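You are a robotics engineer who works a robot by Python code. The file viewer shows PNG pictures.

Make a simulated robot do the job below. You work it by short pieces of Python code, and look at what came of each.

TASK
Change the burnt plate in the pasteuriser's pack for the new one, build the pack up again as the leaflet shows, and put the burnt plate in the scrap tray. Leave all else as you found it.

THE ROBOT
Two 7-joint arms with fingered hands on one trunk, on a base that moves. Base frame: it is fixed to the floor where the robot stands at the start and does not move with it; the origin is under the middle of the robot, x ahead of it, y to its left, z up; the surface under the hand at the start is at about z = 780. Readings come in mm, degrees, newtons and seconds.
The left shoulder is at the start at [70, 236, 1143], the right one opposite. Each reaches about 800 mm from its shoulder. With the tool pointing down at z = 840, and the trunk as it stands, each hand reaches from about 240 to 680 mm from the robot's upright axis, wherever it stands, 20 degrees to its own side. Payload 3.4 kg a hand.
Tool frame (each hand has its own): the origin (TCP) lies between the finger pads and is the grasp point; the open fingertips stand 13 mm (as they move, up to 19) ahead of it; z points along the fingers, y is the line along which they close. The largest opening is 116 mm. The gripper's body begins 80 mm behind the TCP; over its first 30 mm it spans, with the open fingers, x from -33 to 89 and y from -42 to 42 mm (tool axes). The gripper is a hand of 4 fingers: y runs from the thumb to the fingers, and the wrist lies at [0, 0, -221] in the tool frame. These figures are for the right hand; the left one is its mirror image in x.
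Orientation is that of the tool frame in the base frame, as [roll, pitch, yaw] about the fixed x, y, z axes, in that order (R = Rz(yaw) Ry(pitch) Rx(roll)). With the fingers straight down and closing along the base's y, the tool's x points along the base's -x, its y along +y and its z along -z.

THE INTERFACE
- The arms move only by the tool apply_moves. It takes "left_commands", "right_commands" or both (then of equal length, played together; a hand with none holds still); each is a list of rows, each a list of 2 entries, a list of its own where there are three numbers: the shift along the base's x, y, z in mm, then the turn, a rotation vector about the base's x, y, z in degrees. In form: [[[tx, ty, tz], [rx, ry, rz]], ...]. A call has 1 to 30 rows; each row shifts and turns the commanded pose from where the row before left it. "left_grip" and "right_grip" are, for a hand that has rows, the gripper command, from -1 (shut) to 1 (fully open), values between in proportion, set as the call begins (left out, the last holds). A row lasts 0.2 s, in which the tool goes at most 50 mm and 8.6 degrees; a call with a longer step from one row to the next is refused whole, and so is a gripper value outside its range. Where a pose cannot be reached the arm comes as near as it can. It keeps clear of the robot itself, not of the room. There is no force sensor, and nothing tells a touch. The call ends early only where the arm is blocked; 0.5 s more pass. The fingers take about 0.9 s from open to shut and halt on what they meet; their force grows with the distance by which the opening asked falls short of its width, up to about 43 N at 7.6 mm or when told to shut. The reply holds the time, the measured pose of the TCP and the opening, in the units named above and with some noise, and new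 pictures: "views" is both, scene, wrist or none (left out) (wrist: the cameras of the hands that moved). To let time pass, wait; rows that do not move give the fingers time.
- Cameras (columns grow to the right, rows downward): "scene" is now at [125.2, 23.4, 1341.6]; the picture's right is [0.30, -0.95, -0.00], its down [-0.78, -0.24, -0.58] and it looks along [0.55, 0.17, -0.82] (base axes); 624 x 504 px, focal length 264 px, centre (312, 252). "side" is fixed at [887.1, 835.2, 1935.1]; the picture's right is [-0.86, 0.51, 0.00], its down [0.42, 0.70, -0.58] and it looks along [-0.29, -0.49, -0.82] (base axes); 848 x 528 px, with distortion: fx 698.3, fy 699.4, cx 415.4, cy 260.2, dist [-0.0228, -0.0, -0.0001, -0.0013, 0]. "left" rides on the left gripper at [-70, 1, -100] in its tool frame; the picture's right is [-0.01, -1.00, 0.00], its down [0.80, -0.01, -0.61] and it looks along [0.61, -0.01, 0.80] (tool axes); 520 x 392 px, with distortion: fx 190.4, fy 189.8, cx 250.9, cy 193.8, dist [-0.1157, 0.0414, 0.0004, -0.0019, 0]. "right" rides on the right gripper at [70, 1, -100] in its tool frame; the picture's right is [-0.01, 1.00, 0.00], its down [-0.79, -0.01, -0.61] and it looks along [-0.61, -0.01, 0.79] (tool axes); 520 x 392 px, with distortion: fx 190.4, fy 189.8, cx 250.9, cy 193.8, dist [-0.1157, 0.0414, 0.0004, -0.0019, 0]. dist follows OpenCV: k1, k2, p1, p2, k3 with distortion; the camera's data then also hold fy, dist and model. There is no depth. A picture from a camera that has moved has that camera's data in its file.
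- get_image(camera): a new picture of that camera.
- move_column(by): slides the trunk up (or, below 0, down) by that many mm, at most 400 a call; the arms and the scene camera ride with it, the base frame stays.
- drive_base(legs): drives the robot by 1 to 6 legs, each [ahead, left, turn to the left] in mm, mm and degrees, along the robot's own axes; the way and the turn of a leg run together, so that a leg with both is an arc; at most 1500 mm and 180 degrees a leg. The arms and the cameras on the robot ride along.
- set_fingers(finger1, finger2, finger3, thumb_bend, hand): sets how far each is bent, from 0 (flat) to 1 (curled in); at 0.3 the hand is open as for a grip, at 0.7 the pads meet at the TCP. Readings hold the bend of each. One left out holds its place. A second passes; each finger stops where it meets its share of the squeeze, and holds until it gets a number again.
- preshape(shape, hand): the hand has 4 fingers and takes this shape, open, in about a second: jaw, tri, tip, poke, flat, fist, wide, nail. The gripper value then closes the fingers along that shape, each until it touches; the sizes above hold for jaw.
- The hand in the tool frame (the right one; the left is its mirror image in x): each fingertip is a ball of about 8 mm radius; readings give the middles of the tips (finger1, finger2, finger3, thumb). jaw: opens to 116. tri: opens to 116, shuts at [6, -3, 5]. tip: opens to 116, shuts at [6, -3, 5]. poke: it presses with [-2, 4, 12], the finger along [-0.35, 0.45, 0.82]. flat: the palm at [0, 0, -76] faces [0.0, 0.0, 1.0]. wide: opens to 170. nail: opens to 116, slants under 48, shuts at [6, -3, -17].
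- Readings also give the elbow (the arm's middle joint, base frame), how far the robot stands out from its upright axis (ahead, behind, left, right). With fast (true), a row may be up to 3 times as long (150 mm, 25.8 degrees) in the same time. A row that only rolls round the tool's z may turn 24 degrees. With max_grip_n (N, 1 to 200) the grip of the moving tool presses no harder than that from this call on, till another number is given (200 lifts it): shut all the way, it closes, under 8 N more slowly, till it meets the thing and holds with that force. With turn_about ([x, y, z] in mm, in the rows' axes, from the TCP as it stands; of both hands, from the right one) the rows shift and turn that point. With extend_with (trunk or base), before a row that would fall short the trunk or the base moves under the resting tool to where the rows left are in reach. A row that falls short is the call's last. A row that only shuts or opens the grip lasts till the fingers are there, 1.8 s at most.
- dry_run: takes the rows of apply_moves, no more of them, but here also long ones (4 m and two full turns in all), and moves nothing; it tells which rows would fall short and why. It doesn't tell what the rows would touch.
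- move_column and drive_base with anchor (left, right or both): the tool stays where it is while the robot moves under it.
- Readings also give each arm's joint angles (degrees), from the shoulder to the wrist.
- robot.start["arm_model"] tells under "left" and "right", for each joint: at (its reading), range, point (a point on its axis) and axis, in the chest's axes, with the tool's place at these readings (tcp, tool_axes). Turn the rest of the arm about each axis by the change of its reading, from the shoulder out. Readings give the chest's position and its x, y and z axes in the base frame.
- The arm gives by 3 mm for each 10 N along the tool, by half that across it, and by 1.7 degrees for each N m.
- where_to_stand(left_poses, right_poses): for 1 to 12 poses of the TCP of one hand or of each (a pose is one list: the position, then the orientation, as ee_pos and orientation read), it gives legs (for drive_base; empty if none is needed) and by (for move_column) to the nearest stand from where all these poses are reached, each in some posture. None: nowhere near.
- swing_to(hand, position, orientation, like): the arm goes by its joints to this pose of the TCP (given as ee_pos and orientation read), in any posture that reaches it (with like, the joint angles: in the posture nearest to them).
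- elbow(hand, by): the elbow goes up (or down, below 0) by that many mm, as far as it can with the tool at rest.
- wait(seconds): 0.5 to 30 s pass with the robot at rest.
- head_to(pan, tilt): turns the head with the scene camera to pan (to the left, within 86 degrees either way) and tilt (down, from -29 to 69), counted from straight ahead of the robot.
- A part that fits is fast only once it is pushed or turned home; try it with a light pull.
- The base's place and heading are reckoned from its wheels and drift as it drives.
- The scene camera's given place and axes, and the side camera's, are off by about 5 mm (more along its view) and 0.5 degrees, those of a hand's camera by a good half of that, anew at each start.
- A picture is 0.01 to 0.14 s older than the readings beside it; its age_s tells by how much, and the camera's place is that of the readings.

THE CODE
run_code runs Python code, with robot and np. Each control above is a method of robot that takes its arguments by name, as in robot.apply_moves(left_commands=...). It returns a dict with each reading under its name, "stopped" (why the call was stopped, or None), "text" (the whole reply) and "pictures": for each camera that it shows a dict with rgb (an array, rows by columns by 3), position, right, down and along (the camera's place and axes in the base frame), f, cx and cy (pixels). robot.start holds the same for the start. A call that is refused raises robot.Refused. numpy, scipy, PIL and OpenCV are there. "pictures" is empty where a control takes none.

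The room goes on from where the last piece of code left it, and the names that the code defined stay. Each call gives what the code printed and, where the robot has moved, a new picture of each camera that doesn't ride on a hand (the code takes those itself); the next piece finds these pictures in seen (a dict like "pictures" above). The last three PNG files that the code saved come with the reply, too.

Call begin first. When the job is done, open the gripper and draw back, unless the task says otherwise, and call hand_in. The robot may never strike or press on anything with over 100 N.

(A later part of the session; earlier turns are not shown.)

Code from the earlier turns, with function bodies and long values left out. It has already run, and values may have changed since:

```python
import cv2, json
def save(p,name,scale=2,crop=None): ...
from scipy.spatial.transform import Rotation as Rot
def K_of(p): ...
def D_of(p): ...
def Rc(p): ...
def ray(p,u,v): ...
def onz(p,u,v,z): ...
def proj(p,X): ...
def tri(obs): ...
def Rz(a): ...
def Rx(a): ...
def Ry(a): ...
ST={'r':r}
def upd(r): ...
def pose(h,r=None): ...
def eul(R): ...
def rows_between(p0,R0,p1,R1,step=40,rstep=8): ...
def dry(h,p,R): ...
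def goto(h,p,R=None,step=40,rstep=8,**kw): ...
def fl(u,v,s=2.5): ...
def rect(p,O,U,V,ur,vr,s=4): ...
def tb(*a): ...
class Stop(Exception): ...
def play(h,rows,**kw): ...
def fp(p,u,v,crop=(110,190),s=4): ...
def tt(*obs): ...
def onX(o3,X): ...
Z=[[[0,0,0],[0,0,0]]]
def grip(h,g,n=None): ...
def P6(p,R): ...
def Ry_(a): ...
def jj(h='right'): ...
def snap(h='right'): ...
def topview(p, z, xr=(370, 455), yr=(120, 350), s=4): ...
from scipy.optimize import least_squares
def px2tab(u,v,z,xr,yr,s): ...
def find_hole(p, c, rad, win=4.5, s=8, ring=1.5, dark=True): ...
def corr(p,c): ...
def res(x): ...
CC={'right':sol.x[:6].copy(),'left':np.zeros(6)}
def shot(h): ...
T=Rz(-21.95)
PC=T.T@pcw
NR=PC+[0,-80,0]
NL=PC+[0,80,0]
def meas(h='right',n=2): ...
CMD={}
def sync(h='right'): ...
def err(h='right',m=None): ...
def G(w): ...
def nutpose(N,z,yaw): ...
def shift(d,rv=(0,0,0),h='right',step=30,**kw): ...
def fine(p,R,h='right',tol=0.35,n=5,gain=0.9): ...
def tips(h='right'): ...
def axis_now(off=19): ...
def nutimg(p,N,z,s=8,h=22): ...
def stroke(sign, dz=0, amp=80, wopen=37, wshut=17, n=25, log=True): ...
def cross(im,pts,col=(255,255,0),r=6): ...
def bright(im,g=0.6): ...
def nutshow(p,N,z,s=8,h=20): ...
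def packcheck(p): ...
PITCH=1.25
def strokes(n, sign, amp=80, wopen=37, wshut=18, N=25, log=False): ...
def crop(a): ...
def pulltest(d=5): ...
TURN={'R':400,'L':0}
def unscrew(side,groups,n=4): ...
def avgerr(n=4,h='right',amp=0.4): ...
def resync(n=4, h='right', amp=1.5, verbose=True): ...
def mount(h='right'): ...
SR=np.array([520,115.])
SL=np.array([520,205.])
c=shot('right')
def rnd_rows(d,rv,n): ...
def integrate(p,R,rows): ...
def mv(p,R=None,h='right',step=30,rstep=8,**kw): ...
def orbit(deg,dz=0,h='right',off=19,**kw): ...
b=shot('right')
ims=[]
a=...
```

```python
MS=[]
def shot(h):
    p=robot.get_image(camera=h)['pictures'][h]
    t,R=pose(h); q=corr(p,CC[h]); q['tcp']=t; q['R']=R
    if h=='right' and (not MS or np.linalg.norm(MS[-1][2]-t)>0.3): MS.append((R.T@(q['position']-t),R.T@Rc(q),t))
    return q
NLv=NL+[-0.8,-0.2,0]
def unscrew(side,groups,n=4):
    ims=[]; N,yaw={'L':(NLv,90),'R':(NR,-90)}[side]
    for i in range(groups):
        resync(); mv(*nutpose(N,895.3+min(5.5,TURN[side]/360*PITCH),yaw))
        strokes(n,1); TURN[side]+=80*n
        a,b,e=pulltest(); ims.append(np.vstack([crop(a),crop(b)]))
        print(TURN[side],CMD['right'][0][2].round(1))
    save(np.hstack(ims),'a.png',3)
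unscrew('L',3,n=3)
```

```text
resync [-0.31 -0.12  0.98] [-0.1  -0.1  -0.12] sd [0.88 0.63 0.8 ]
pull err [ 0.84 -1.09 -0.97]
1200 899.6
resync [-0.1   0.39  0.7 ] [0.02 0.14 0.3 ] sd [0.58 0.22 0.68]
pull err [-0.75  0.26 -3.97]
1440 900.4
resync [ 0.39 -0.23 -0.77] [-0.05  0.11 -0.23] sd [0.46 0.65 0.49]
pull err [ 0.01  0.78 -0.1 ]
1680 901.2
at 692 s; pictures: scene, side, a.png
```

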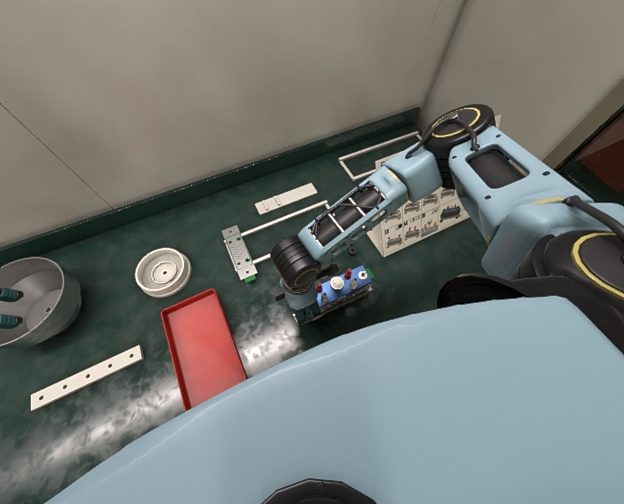

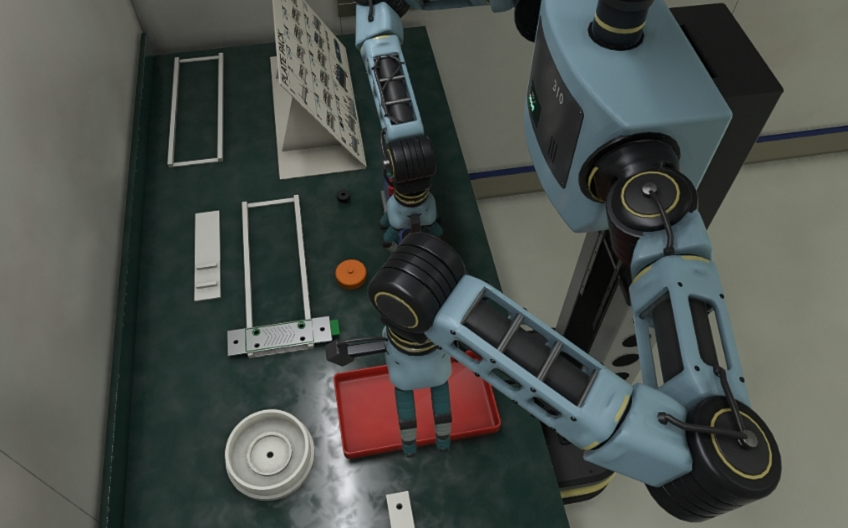

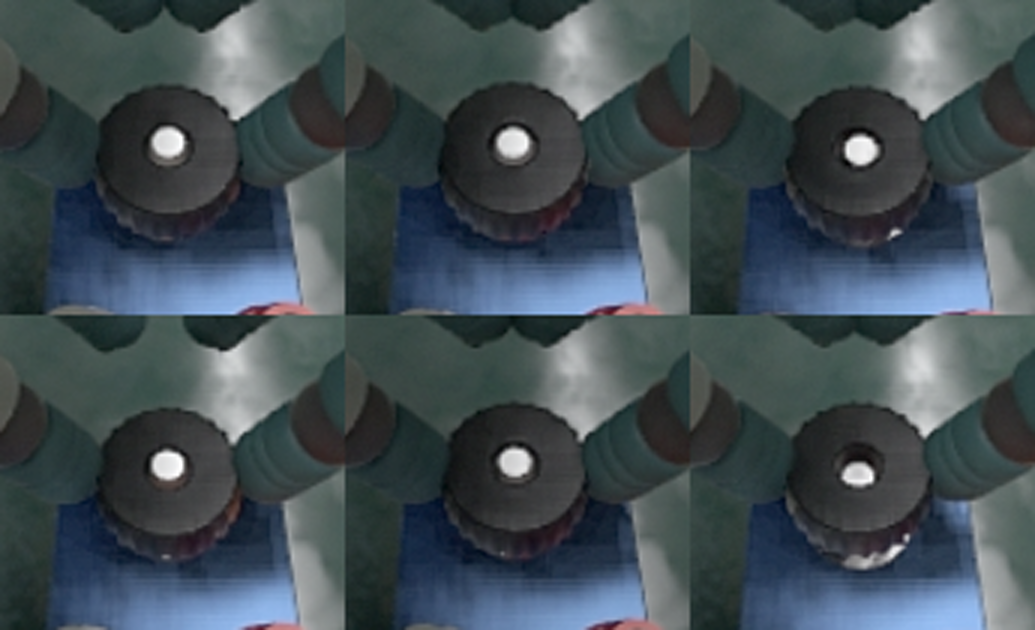

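```python
def mountavg():
    return np.mean([m[0] for m in MS],0),Rot.from_matrix([m[1] for m in MS]).mean().as_matrix()
print(len(MS),mountavg()[0],np.std([m[0] for m in MS],0))
print('nominal corrected',np.array([70,1,-100.])+mountavg()[1]@CC['right'][:3])
def toolpic(p,tcp=None,R=None):
    m,Rm=mountavg(); q=dict(p)
    if tcp is None: tcp=np.zeros(3); R=np.eye(3)
    q['position']=tcp+R@m; q['right'],q['down'],q['along']=(R@Rm).T; return q
a=shot('right'); q=toolpic(a)
print(519-proj(q,[19,0,0])[0][0]-215,391-proj(q,[19,0,0])[0][1]-185)
im=bright(a['rgb']); im=cv2.resize(im,None,fx=5,fy=5,interpolation=cv2.INTER_CUBIC)
f=np.array(ST['r']['right_fingertips'])
th=np.linspace(0,2*np.pi,60)
for c in f:
    d=c-q['position']; d/=np.linalg.norm(d); e1=np.cross(d,[0,1,0]); e1/=np.linalg.norm(e1); e2=np.cross(d,e1)
    P=proj(q,c+8*(np.outer(np.cos(th),e1)+np.outer(np.sin(th),e2)))*5+2; cv2.polylines(im,[P.astype('i4')],True,(255,255,0),1)
P=proj(q,np.c_[19+13.2*np.cos(th),13.2*np.sin(th),0*th])*5+2; cv2.polylines(im,[P.astype('i4')],True,(255,0,0),1)
save(im[::-1,::-1][150*5:300*5,180*5:360*5],'a.png',1)
```

```text
6 [ 69.6    2.41 -98.99] [0.81 0.9  1.15]
nominal corrected [ 71.05   3.4  -98.46]
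55.91570084840083 47.8185782902938
at 692 s; pictures: a.png
```

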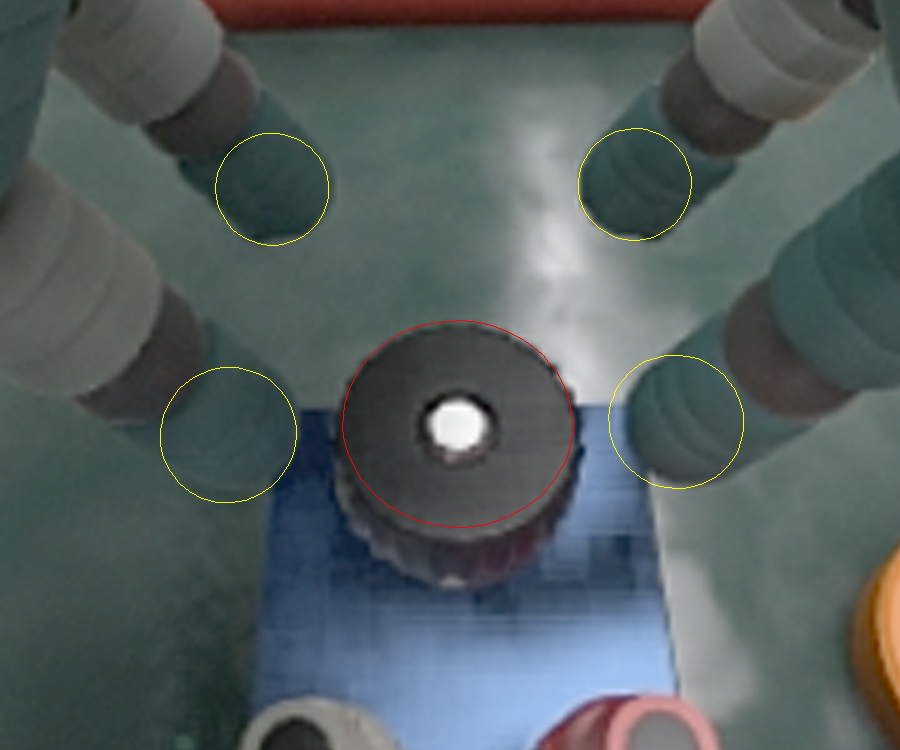

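```python
shift(T@np.array([0,-0.8,-0.5]))
grip('right',G(18),15); play('right',Z*2); a=shot('right')
shift([0,0,10],step=3); e=err()[0]; print(e)
if e[2]<-3: raise Stop('held')
shift([0,0,20],step=4); c=shot('right'); NUTHELD_L=c
shift([0,0,20],step=10); mv(*nutpose(SL,950,90),step=20); mv(*nutpose(SL,830,90),step=20); resync()
d=shot('right')
save(np.hstack([bright(x['rgb'][::-1,::-1][185:330,200:345]) for x in (a,c,d)]),'a.png',3)
```

```text
[ 1.05 -0.2   1.3 ]
resync [ 0.2  -0.7  -0.15] [ 0.06 -0.31  0.3 ] sd [1.03 0.57 0.88]
at 706 s; pictures: scene, side, a.png
```

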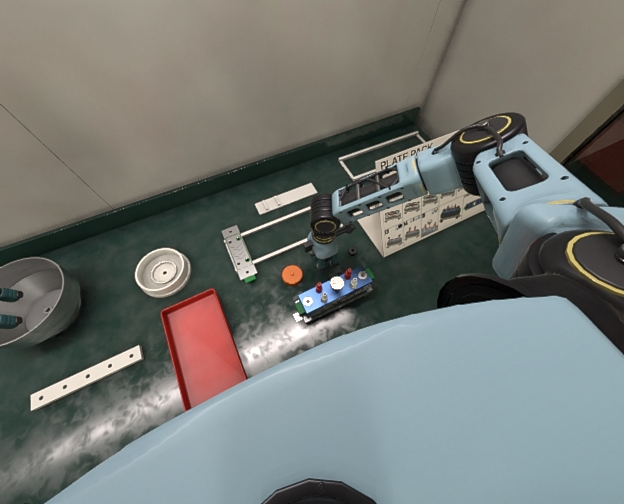

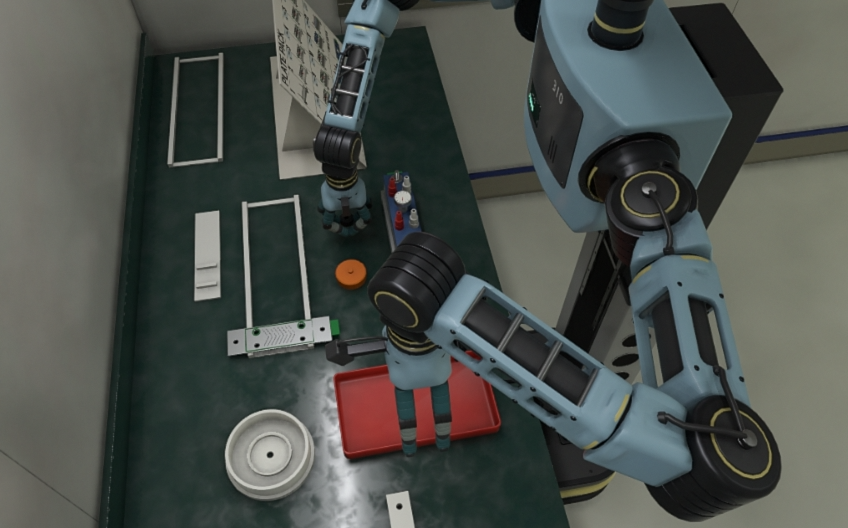

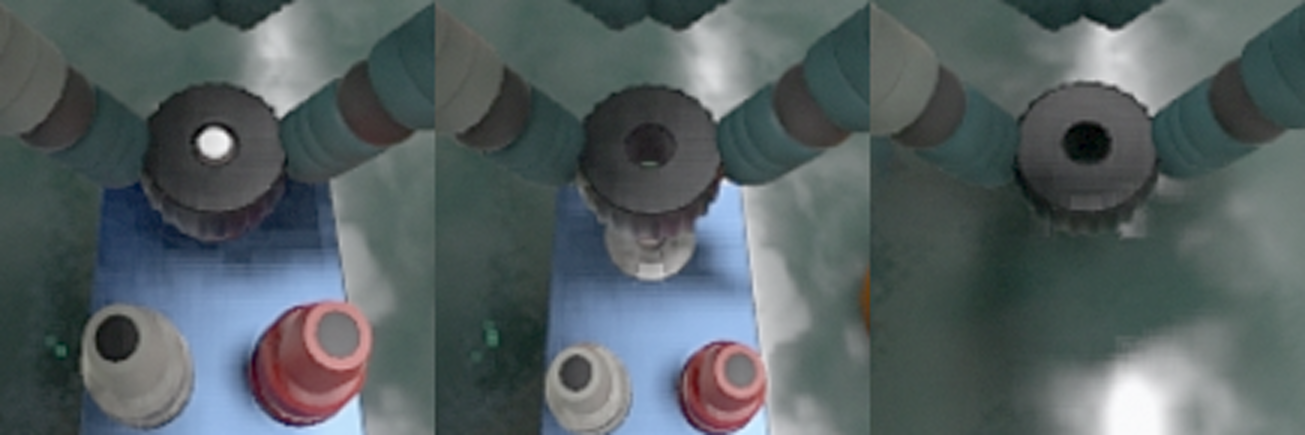

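```python
mv(*nutpose(SL,804,90),step=8); mv(*nutpose(SL,796,90),step=1.5); print(err()[0])
grip('right',G(40)); shift([0,0,30],step=8); a=shot('right')
mv(*nutpose(SL,965,90),step=25)
upd(robot.preshape(shape='wide',hand='right'))
W=[]
for p,yaw in [((408,240,955),90),((430,240,955),0),((408,240,955),-90)]:
    mv(tb(*p),Ry_(yaw)); upd(robot.wait(seconds=0.5)); W.append(shot('right'))
save(np.vstack([topview(p,878.5,(370,446),(120,360),4) for p in W]),'a.png',1)
save(nutshow(a,SL,797),'b.png',1)
```

```text
[-0.04  0.04  1.55]
at 723 s; pictures: scene, side, a.png, b.png
```

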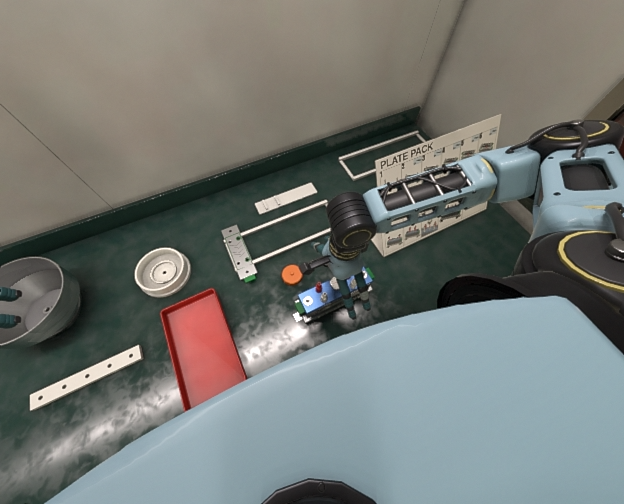

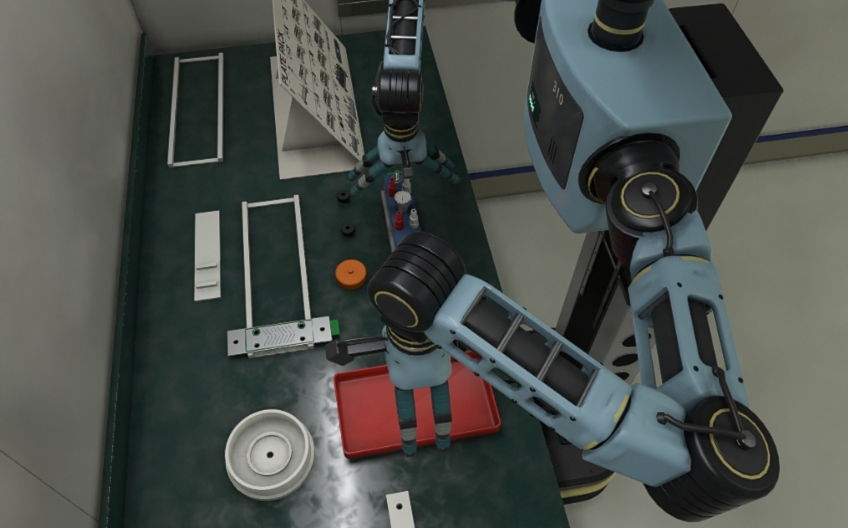

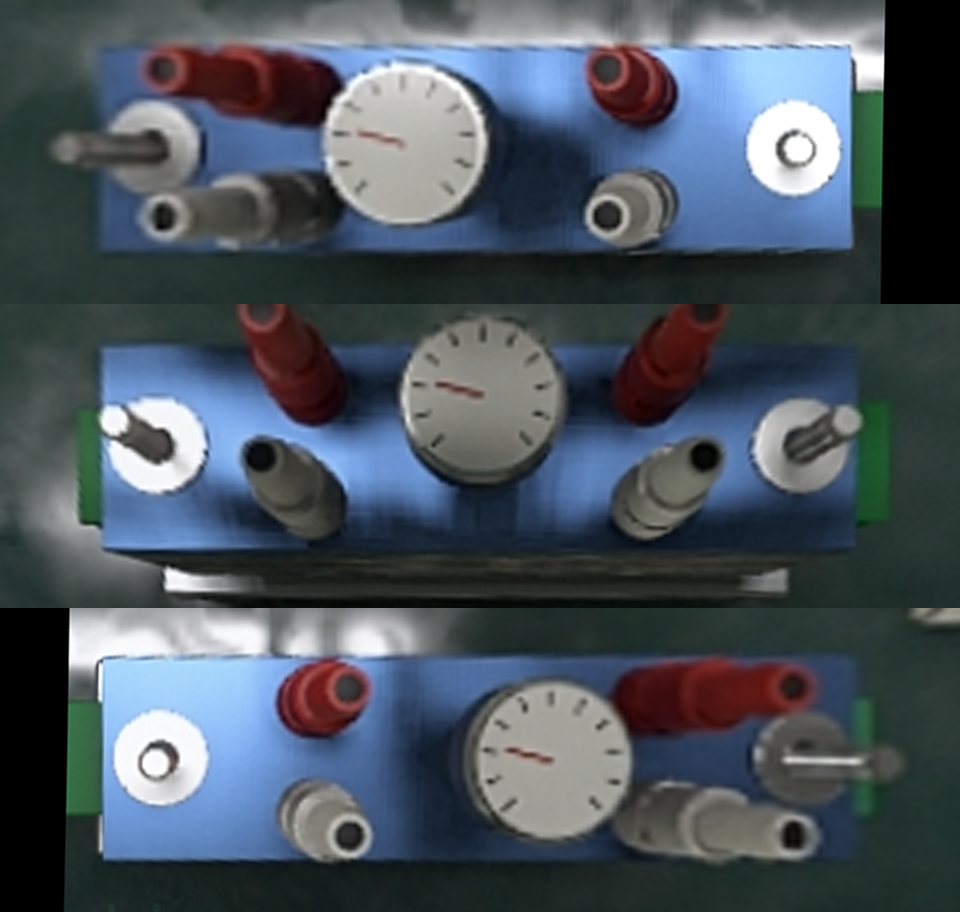

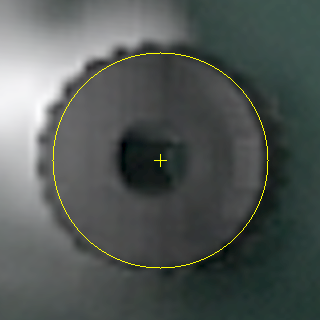

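```python
upd(robot.preshape(shape='jaw',hand='right'))
grip('right',G(66))
resync(6)
mv(tb(PC[0],PC[1],900),Ry_(-90),step=12); mv(tb(PC[0],PC[1],878.3),Ry_(-90),step=5)
a=shot('right'); print(err())
def inhand(p,z,xr=(-115,115),yr=(-45,45),s=4):
    # view from above in the tool frame at depth z: picture right = -x(tool), up = +y
    q=toolpic(p); return rect(q,np.array([0,0,z],float),np.array([-1.,0,0]),np.array([0,1.,0]),(-xr[1],-xr[0]),yr,s)
def marks(im,pts,xr=(-115,115),yr=(-45,45),s=4): return cross(im,[((xr[1]-x)*s,(yr[1]-y)*s) for x,y in pts])
PM=[(80,0),(-80,0),(94.5,25.4),(94.5,-25.4),(-94.5,25.4),(-94.5,-25.4),(0,25.4),(0,-25.4)]
save(marks(bright(inhand(a,1.0),0.8),PM),'a.png',1)
```

```text
resync [-0.92  0.2  -0.43] [-0.21  0.28 -0.2 ] sd [0.56 0.67 0.62]
(array([0.56, 0.89, 1.18]), array([-0.04, -0.27, -0.2 ]))
at 731 s; pictures: scene, side, a.png
```

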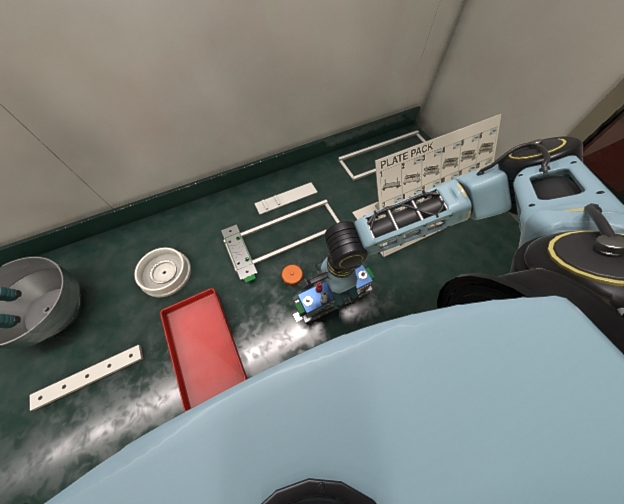

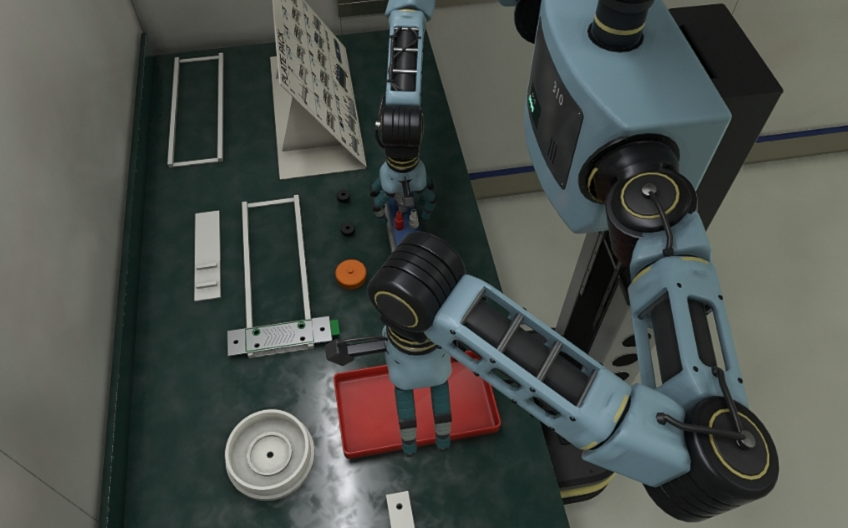

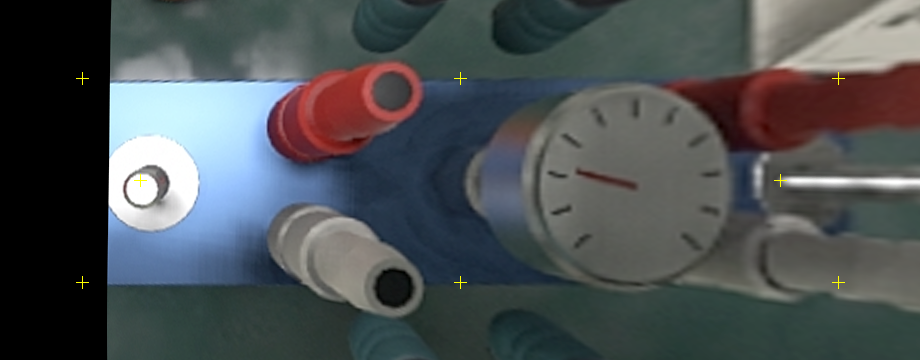

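```python
shift(T@np.array([-0.3,-2,-0.5]))
r=grip('right',-1,35); r=play('right',Z*3); print(r['right_grip_width'],r['right_fingertips'],err())
a=shot('right')
shift([0,0,8],step=2); print(err(),ST['r']['right_grip_width'],ST['r']['right_fingertips']); b=shot('right')
save(np.vstack([marks(bright(inhand(x,0.5),0.8),PM) for x in (a,b)]),'a.png',1)
s=robot.get_image(camera='scene')['pictures']['scene']; save(s,'b.png',6,(280,250,400,340))
```

```text
45.6 [[19.2, 31.1, 5.6], [-19.3, 31.7, 5.0], [-20.0, -29.0, 3.8], [18.2, -30.3, 4.7]] (array([-0.53, -0.41, -0.82]), array([-0.04, -0.37, -0.2 ]))
(array([ 0.34, -0.71, -0.42]), array([-0.04, -0.37, -0.2 ])) 45.6 [[19.2, 31.1, 5.6], [-19.3, 31.7, 5.0], [-20.0, -29.0, 3.8], [18.2, -30.3, 4.7]]
at 735 s; pictures: scene, side, a.png, b.png
```

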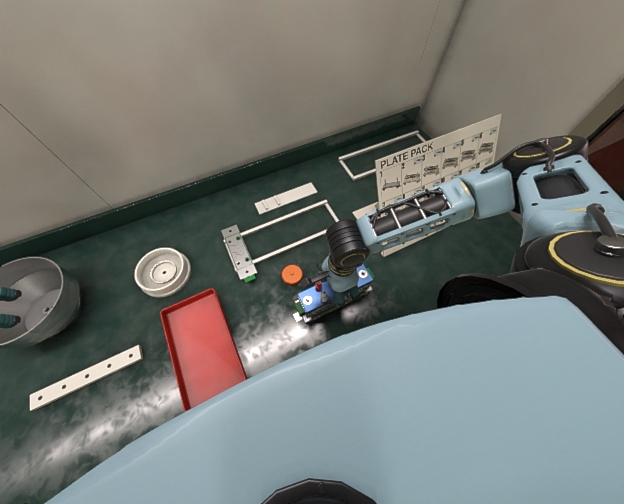

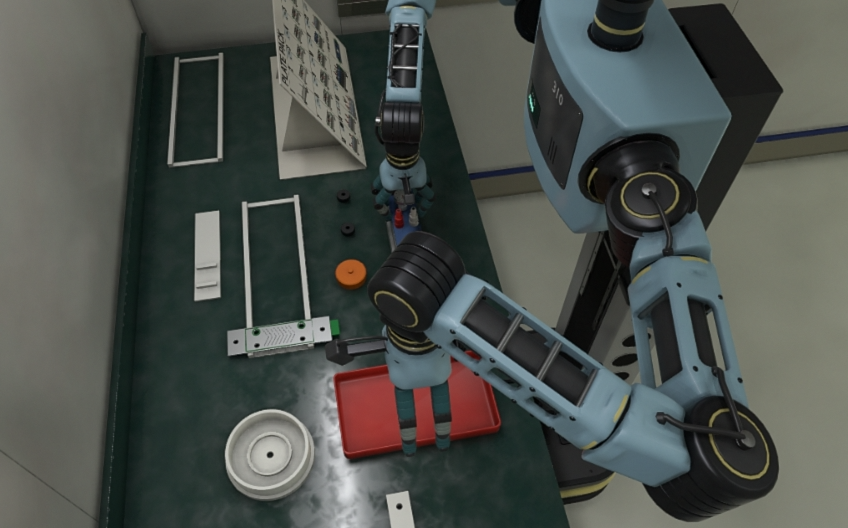

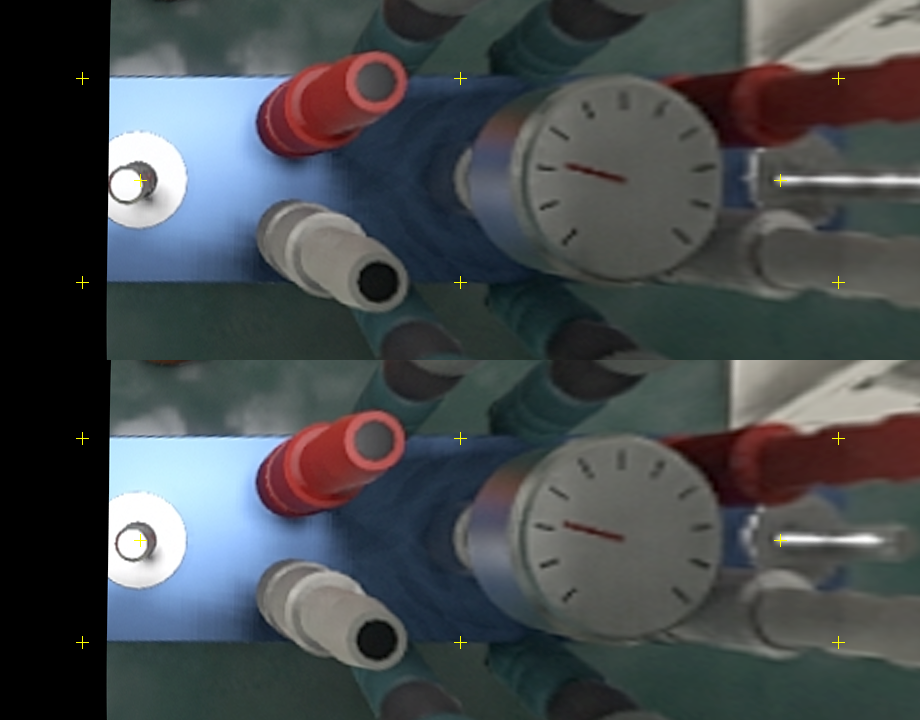

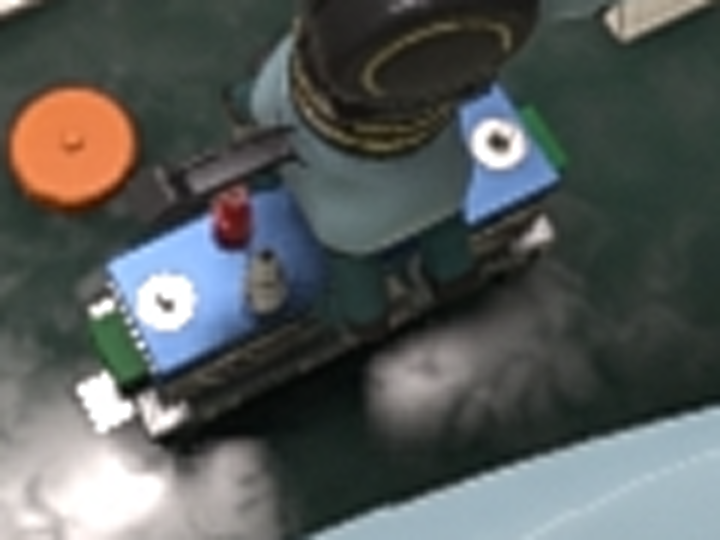

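```python
REF={'blue':[]}
for dz in (12,10,10,8):
    shift([0,0,dz],step=2); p=shot('right'); REF['blue'].append((CMD['right'],p)); print(T.T@CMD['right'][0],err())
save(np.vstack([marks(bright(inhand(x[1],0.5,yr=(-30,30)),0.8),PM,yr=(-30,30)) for x in REF['blue']]),'a.png',1)
s=robot.get_image(camera='scene')['pictures']['scene']; save(s,'b.png',6,(280,250,400,340))
```

```text
[407.78 238.71 897.82] (array([-0.26, -0.3 ,  0.88]), array([-0.04, -0.37, -0.1 ]))
[407.78 238.71 907.82] (array([-0.26,  0.24, -0.22]), array([-0.14, -0.27, -0.1 ]))
[407.78 238.71 917.82] (array([ 0.43,  0.95, -0.42]), array([-0.04, -0.37, -0.4 ]))
[407.78 238.71 925.82] (array([1.13, 1.34, 0.68]), array([-0.04, -0.37, -0.4 ]))
at 741 s; pictures: scene, side, a.png, b.png
```

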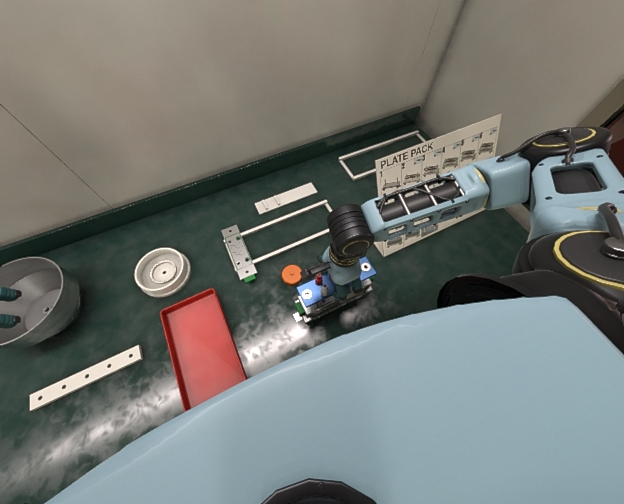

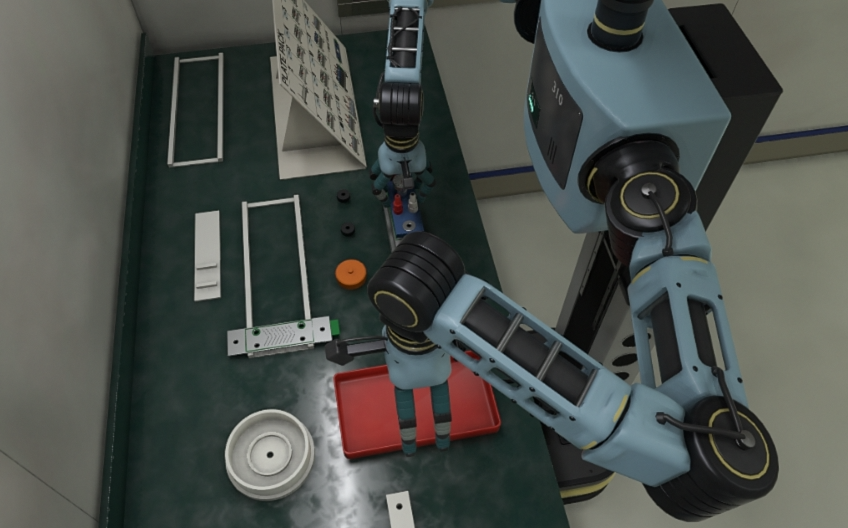

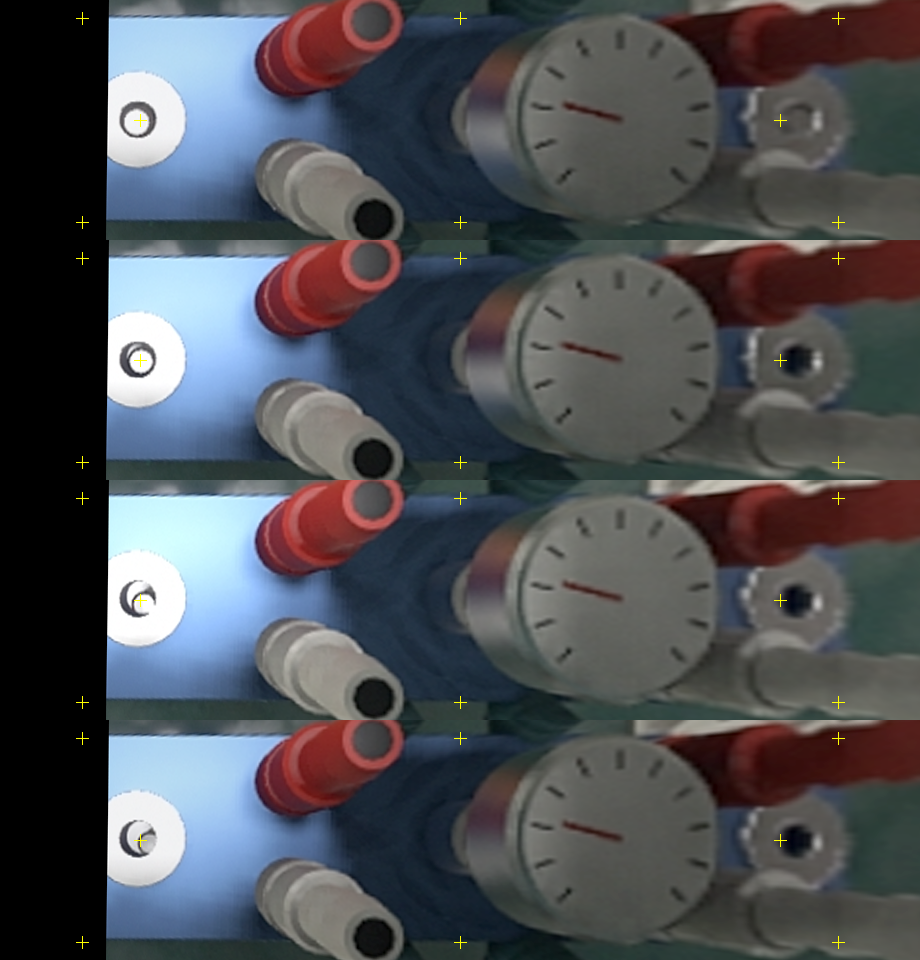

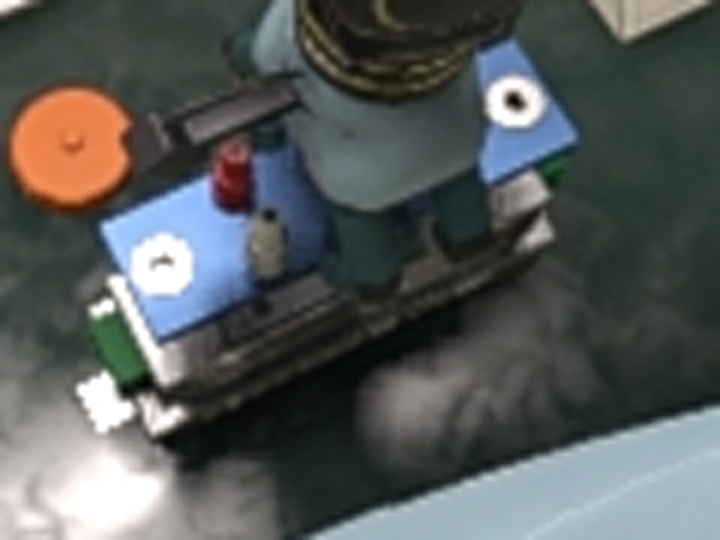

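```python
BP=np.array([355,0.])
shift([0,0,10],step=5)
print(dry('right',tb(*BP,935),Ry_(-90))[:200])
mv(tb(*BP,935),step=14); mv(tb(*BP,815),step=14); print(T.T@ST['r']['right_elbow'],jj()); resync()
mv(tb(*BP,800),step=4)
for z in (797,795,793,791.5):
    mv(tb(*BP,z),step=1); e=err()[0]; a=shot('right'); print(z,e,T.T@a['position'])
save(marks(bright(inhand(a,0.5),0.8),PM),'a.png',1)
```

```text
every row is in reach
right fingertips at the last pose, as now bent (base frame): [[366.0, -128.0, 929.0], [353.0, -163.0, 929.0], [296.0, -141.0, 930.0], [309.0, -105.0, 930.0]]
[ 208.74  -84.82 1292.2 ] [54.8, 87.0, -114.7, 109.0, 58.1, -35.8, 39.4]
resync [ 1.06  0.39 -0.32] [ 0.06 -0.37 -0.4 ] sd [0.74 0.76 0.41]
797 [-1.91 -0.28  1.1 ] [357.96  72.01 896.48]
795 [-0.72  0.52 -0.3 ] [357.71  71.04 894.48]
793 [-0.18  1.06  0.5 ] [358.74  72.75 892.58]
791.5 [0.15 0.76 1.3 ] [357.34  73.27 892.18]
at 756 s; pictures: scene, side, a.png
```

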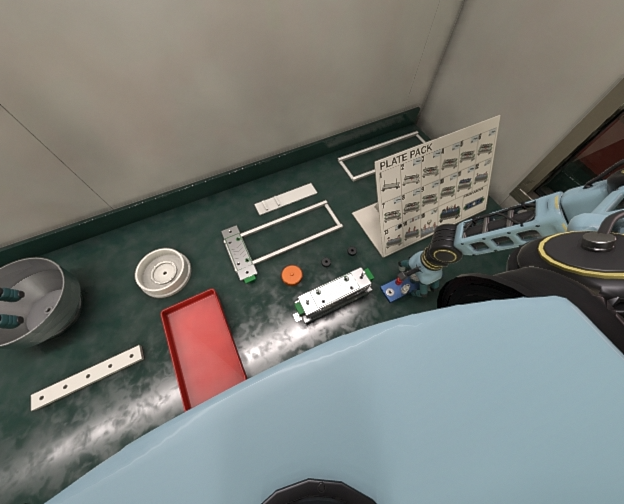

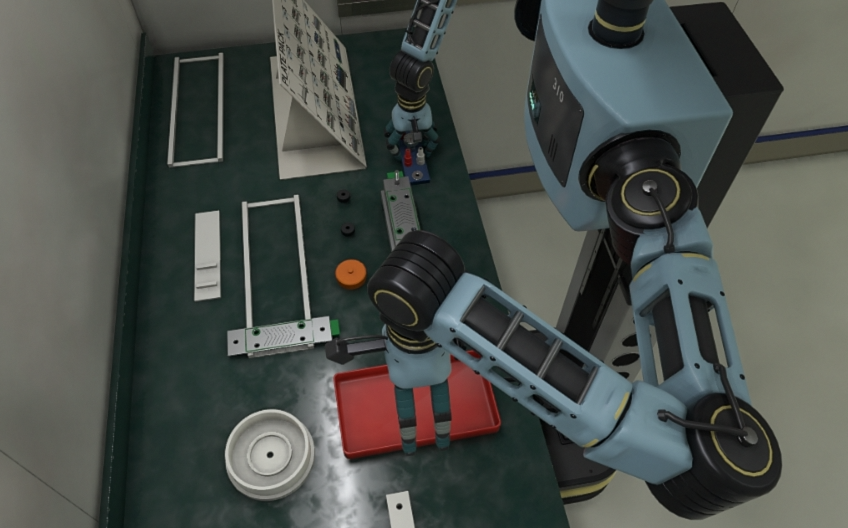

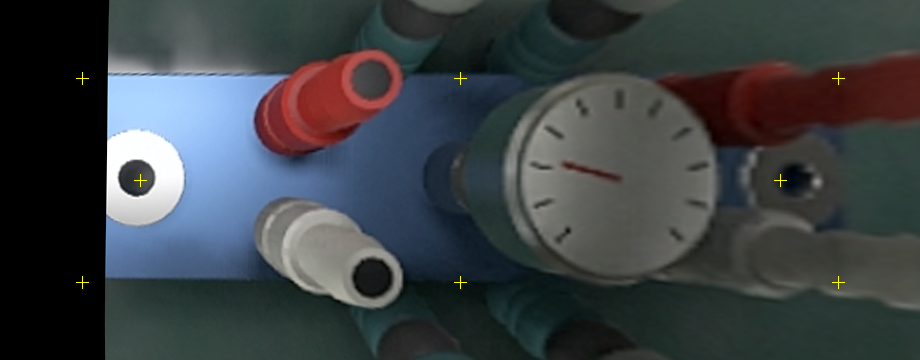

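```python
shift([0,0,1.3]); grip('right',G(66)); BLUE_PICK=CMD['right']; b=shot('right'); BLUE_REL=b
shift([0,0,60],step=10); mv(tb(*BP,950),step=25)
upd(robot.preshape(shape='wide',hand='right'))
W=[]
for p,yaw in [((408,240,935),-90),((430,240,935),0),((408,240,935),90)]:
    mv(tb(*p),Ry_(yaw)); upd(robot.wait(seconds=0.5)); W.append(shot('right'))
save(np.vstack([topview(p,864,(370,446),(120,360),4) for p in W]),'a.png',1)
save(marks(bright(inhand(b,0.5),0.8),PM),'b.png',1)
```

```text
at 772 s; pictures: scene, side, a.png, b.png
```

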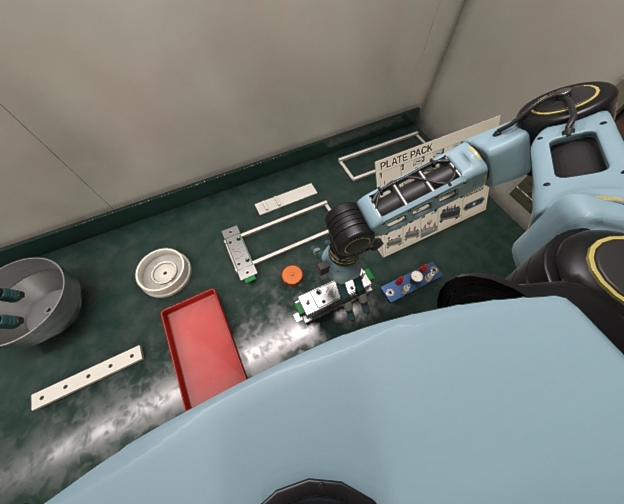

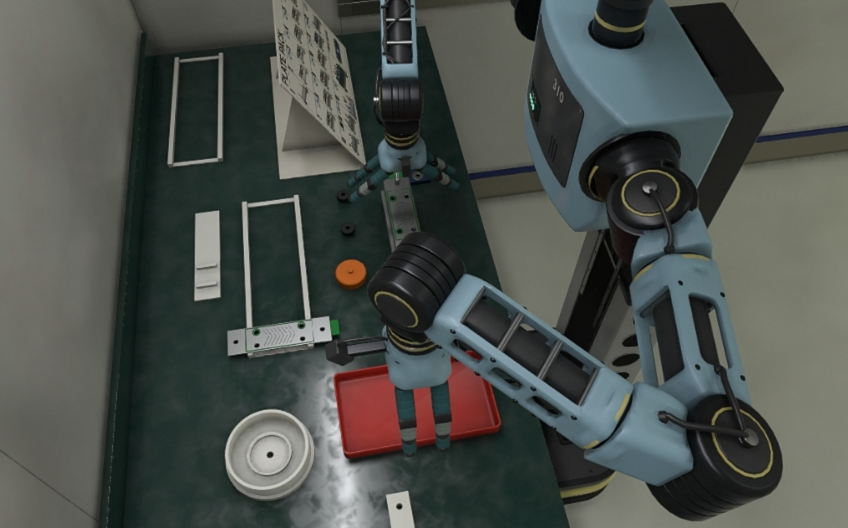

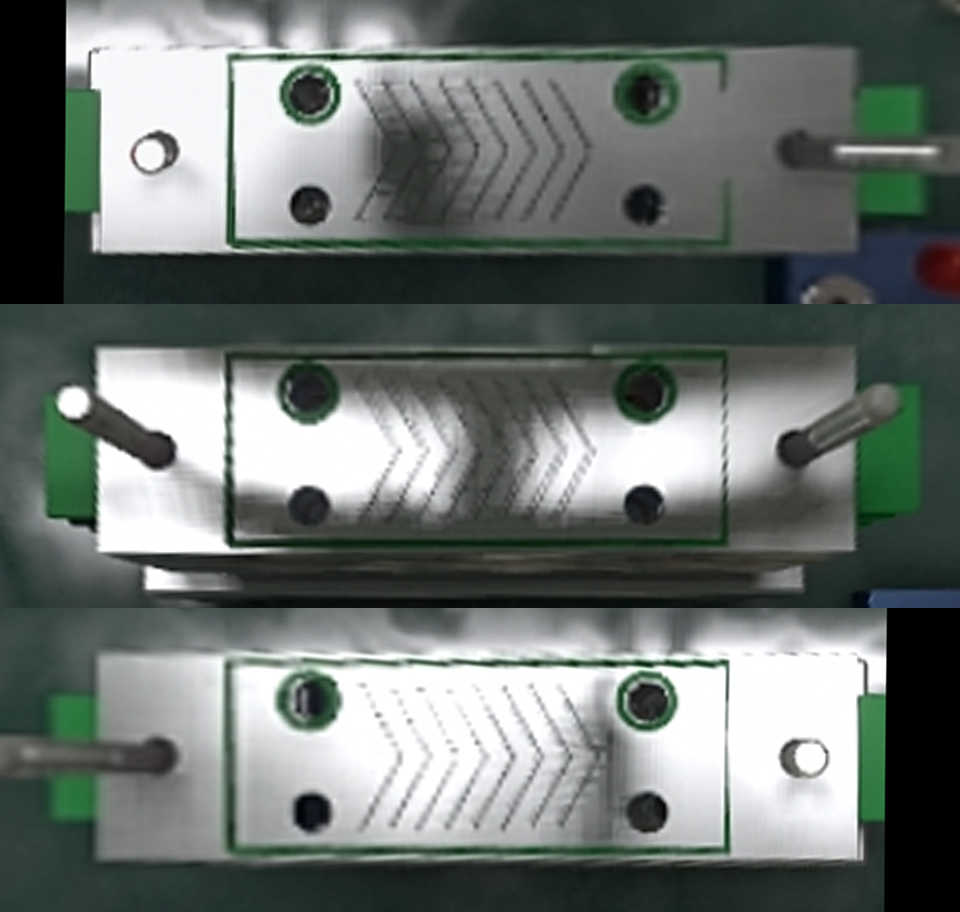

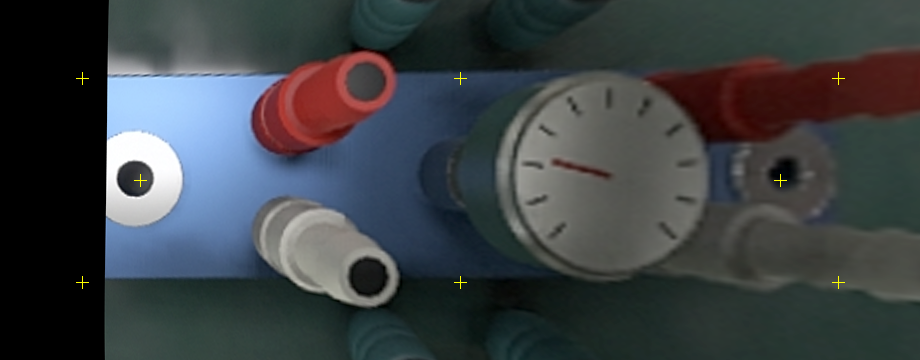

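```python
PORTS=np.array([(42,14,0),(42,-14,0),(-42,14,0),(-42,-14,0)],float)   # plate frame: x along the plate
ENDS=np.array([(80,0,0),(-80,0,0)],float)
def disc(p,c,U,Vv,rad,win=3.5,s=8,ring=1.3,dark=True):
    h=win+rad+ring+0.5
    im=rect(p,c,U,Vv,(-h,h),(-h,h),s).astype('f4')[...,1]
    n=int((rad+ring)*s); yy,xx=np.mgrid[-n:n+1,-n:n+1]/s; rr=np.hypot(xx,yy)
    a=(rr<rad-0.2)&(rr>rad-1.6); b=(rr>rad+0.2)&(rr<rad+ring)
    k=(b/b.sum()-a/a.sum()).astype('f4')*(1 if dark else -1)
    m=cv2.matchTemplate(np.sqrt(im+5),k,cv2.TM_CCORR); _,mx,_,loc=cv2.minMaxLoc(m)
    return c+U*((loc[0]+n)/s-h)+Vv*(h-(loc[1]+n)/s),mx
def platefit(p,c,yaw,pts=PORTS,win=4,fixz=False,rad=4.6,it=2):
    # p: picture; c,yaw: guess of the top face's middle and heading, in p's frame; the plate is taken as level in that frame
    x=np.r_[c,yaw].astype(float)
    for k in range(it):
        R=Rz(x[3]); uv=[];sc=[]
        for P in pts:
            X,m=disc(p,x[:3]+R@P,R[:,0],R[:,1],rad,win if k==0 else 2); uv.append(proj(p,X)[0]); sc.append(m)
        uv=np.array(uv); z0=x[2]
        f=lambda y: np.r_[(proj(p,y[:3]+pts@Rz(y[3]).T)-uv).ravel(),(y[2]-z0)*(30 if fixz else 0.01)]
        so=least_squares(f,x,loss='soft_l1',f_scale=0.4); x=so.x
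    return x,float(np.abs(so.fun[:-1]).max()),np.array(sc)
def tabpic(p):
    q=dict(p)
    for k in ('position','right','down','along'): q[k]=T.T@p[k]
    return q
for p in W: print(platefit(tabpic(p),[PC[0],PC[1],864],90))
print(len(MS),mountavg()[0],np.std([m[0] for m in MS],0))
mv(tb(480,280,960),Ry_(0))
r=upd(robot.move_column(by=-130,anchor='right')); print(r['stopped'],r['chest position'],T.T@pose('left')[0]); resync()
print(dry('right',tb(660,440,900),Ry_(0))[:300])
print(dry('right',tb(665,440,800),Ry_(0))[:300])
print(dry('right',tb(665,150,800),Ry_(0))[:300])
```

```text
(array([408.67, 240.47, 862.73,  90.08]), 0.1610525145043198, array([5.71, 4.36, 3.42, 2.59]))
(array([409.79, 241.15, 863.08,  90.65]), 2.5441870685209267, array([4.36, 2.15, 5.17, 2.27]))
(array([409.25, 240.07, 862.98,  89.38]), 1.5925128998369757, array([6.8 , 3.15, 5.16, 4.99]))
29 [ 70.58   3.14 -98.71] [1.36 0.93 0.95]
None [261.7, 351.1, 1191.7] [ 466.06  765.18 1069.  ]
resync [-0.05  1.    0.28] [0.11 0.26 0.4 ] sd [0.57 0.39 0.68]
every row is in reach
right fingertips at the last pose, as now bent (base frame): [[793.0, 257.0, 913.0], [828.0, 242.0, 914.0], [758.0, 67.0, 913.0], [723.0, 81.0, 913.0]]
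every row is in reach
right fingertips at the last pose, as now bent (base frame): [[798.0, 255.0, 813.0], [833.0, 240.0, 814.0], [762.0, 66.0, 813.0], [727.0, 80.0, 813.0]]
every row is in reach
right fingertips at the last pose, as now bent (base frame): [[689.0, -14.0, 813.0], [724.0, -29.0, 814.0], [654.0, -204.0, 813.0], [618.0, -189.0, 813.0]]
at 779 s; pictures: scene, side
```

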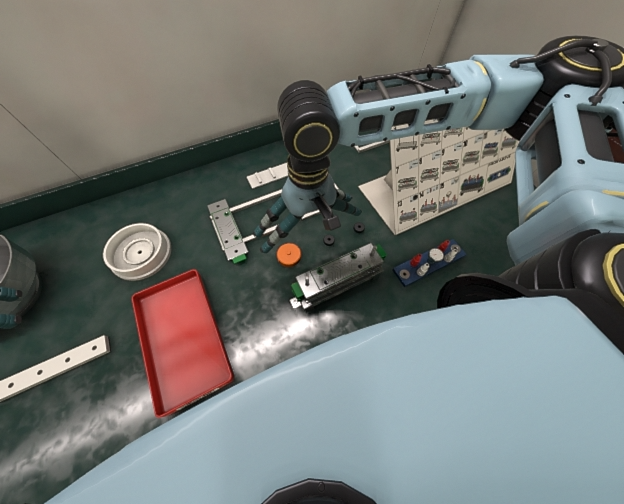

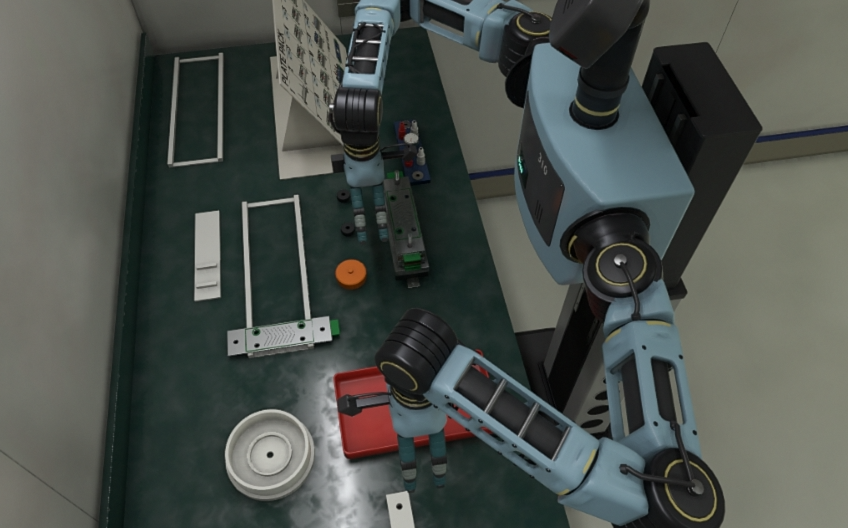

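```python
def isring(p,c,U,Vv):
    im=rect(p,c,U,Vv,(-9,9),(-9,9),3).astype(float); g=(im[...,1]-im[...,0])/(im[...,1]+10)
    return (g>0.3).mean()>0.12
def disc(p,c,U,Vv,rad,win=3.5,s=8,ring=1.3,dark=True,ch=0):
    h=win+rad+ring+0.5
    im=rect(p,c,U,Vv,(-h,h),(-h,h),s).astype('f4')[...,ch]
    n=int((rad+ring)*s); yy,xx=np.mgrid[-n:n+1,-n:n+1]/s; rr=np.hypot(xx,yy)
    a=(rr<rad-0.2)&(rr>rad-1.6); b=(rr>rad+0.2)&(rr<rad+ring)
    k=(b/b.sum()-a/a.sum()).astype('f4')*(1 if dark else -1)
    m=cv2.matchTemplate(np.sqrt(im+5),k,cv2.TM_CCORR); _,mx,_,loc=cv2.minMaxLoc(m)
    return c+U*((loc[0]+n)/s-h)+Vv*(h-(loc[1]+n)/s),mx
def platefit(p,c,yaw,ends=(),win=4,fixz=False,up=1,rings=None,it=2):
    # up=+1: frame with z up; -1: the tool's frame
    x=np.r_[c,yaw].astype(float); pts=np.vstack([PORTS]+[ENDS[i] for i in ends])
    for k in range(it):
        R=Rz(x[3]); uv=[];sc=[];Q=pts.copy(); rg=[]
        for i,P in enumerate(pts):
            ring=i<4 and (isring(p,x[:3]+R@P,R[:,0],R[:,1]) if rings is None else P[1]*rings>0); rg.append(int(ring))
            if ring: Q[i,2]=0.5*up
            X,m=disc(p,x[:3]+R@Q[i],R[:,0],R[:,1],7.4 if ring else 4.6,win if k==0 else 2); uv.append(proj(p,X)[0]); sc.append(m)
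        uv=np.array(uv); z0=x[2]
        f=lambda y: np.r_[(proj(p,y[:3]+Q@Rz(y[3]).T)-uv).ravel(),(y[2]-z0)*(30 if fixz else 0.01)]
        so=least_squares(f,x,loss='soft_l1',f_scale=0.4); x=so.x
    return x,round(float(np.abs(so.fun[:-1]).max()),2),rg,np.array(sc)
for p in W: print(platefit(tabpic(p),[PC[0],PC[1],864],90))
K=[]
for p in [(660,440,880),(660,330,880),(660,220,880)]:
    mv(tb(*p),Ry_(0)); upd(robot.wait(seconds=0.5)); K.append(shot('right')); print(T.T@ST['r']['right_elbow'])
mv(tb(600,300,900))
save(np.vstack([topview(K[0],796,(540,790),(250,520),3)]),'a.png',1)
save(np.vstack([topview(K[2],792,(560,760),(70,400),3)]),'b.png',1)
```

```text
(array([408.54, 240.57, 863.21,  89.96]), 0.31, [0, 0, 0, 1], array([5.71, 3.55, 3.56, 2.42]))
(array([409.79, 241.16, 863.22,  90.54]), 2.26, [0, 0, 0, 1], array([4.39, 2.3 , 5.26, 4.08]))
(array([408.86, 240.12, 864.26,  89.95]), 0.37, [0, 1, 0, 1], array([7.08, 5.01, 5.29, 6.37]))
[ 454.02  217.48 1152.4 ]
[ 446.    116.46 1156.3 ]
[ 414.54   46.31 1164.4 ]
at 789 s; pictures: scene, side, a.png, b.png
```

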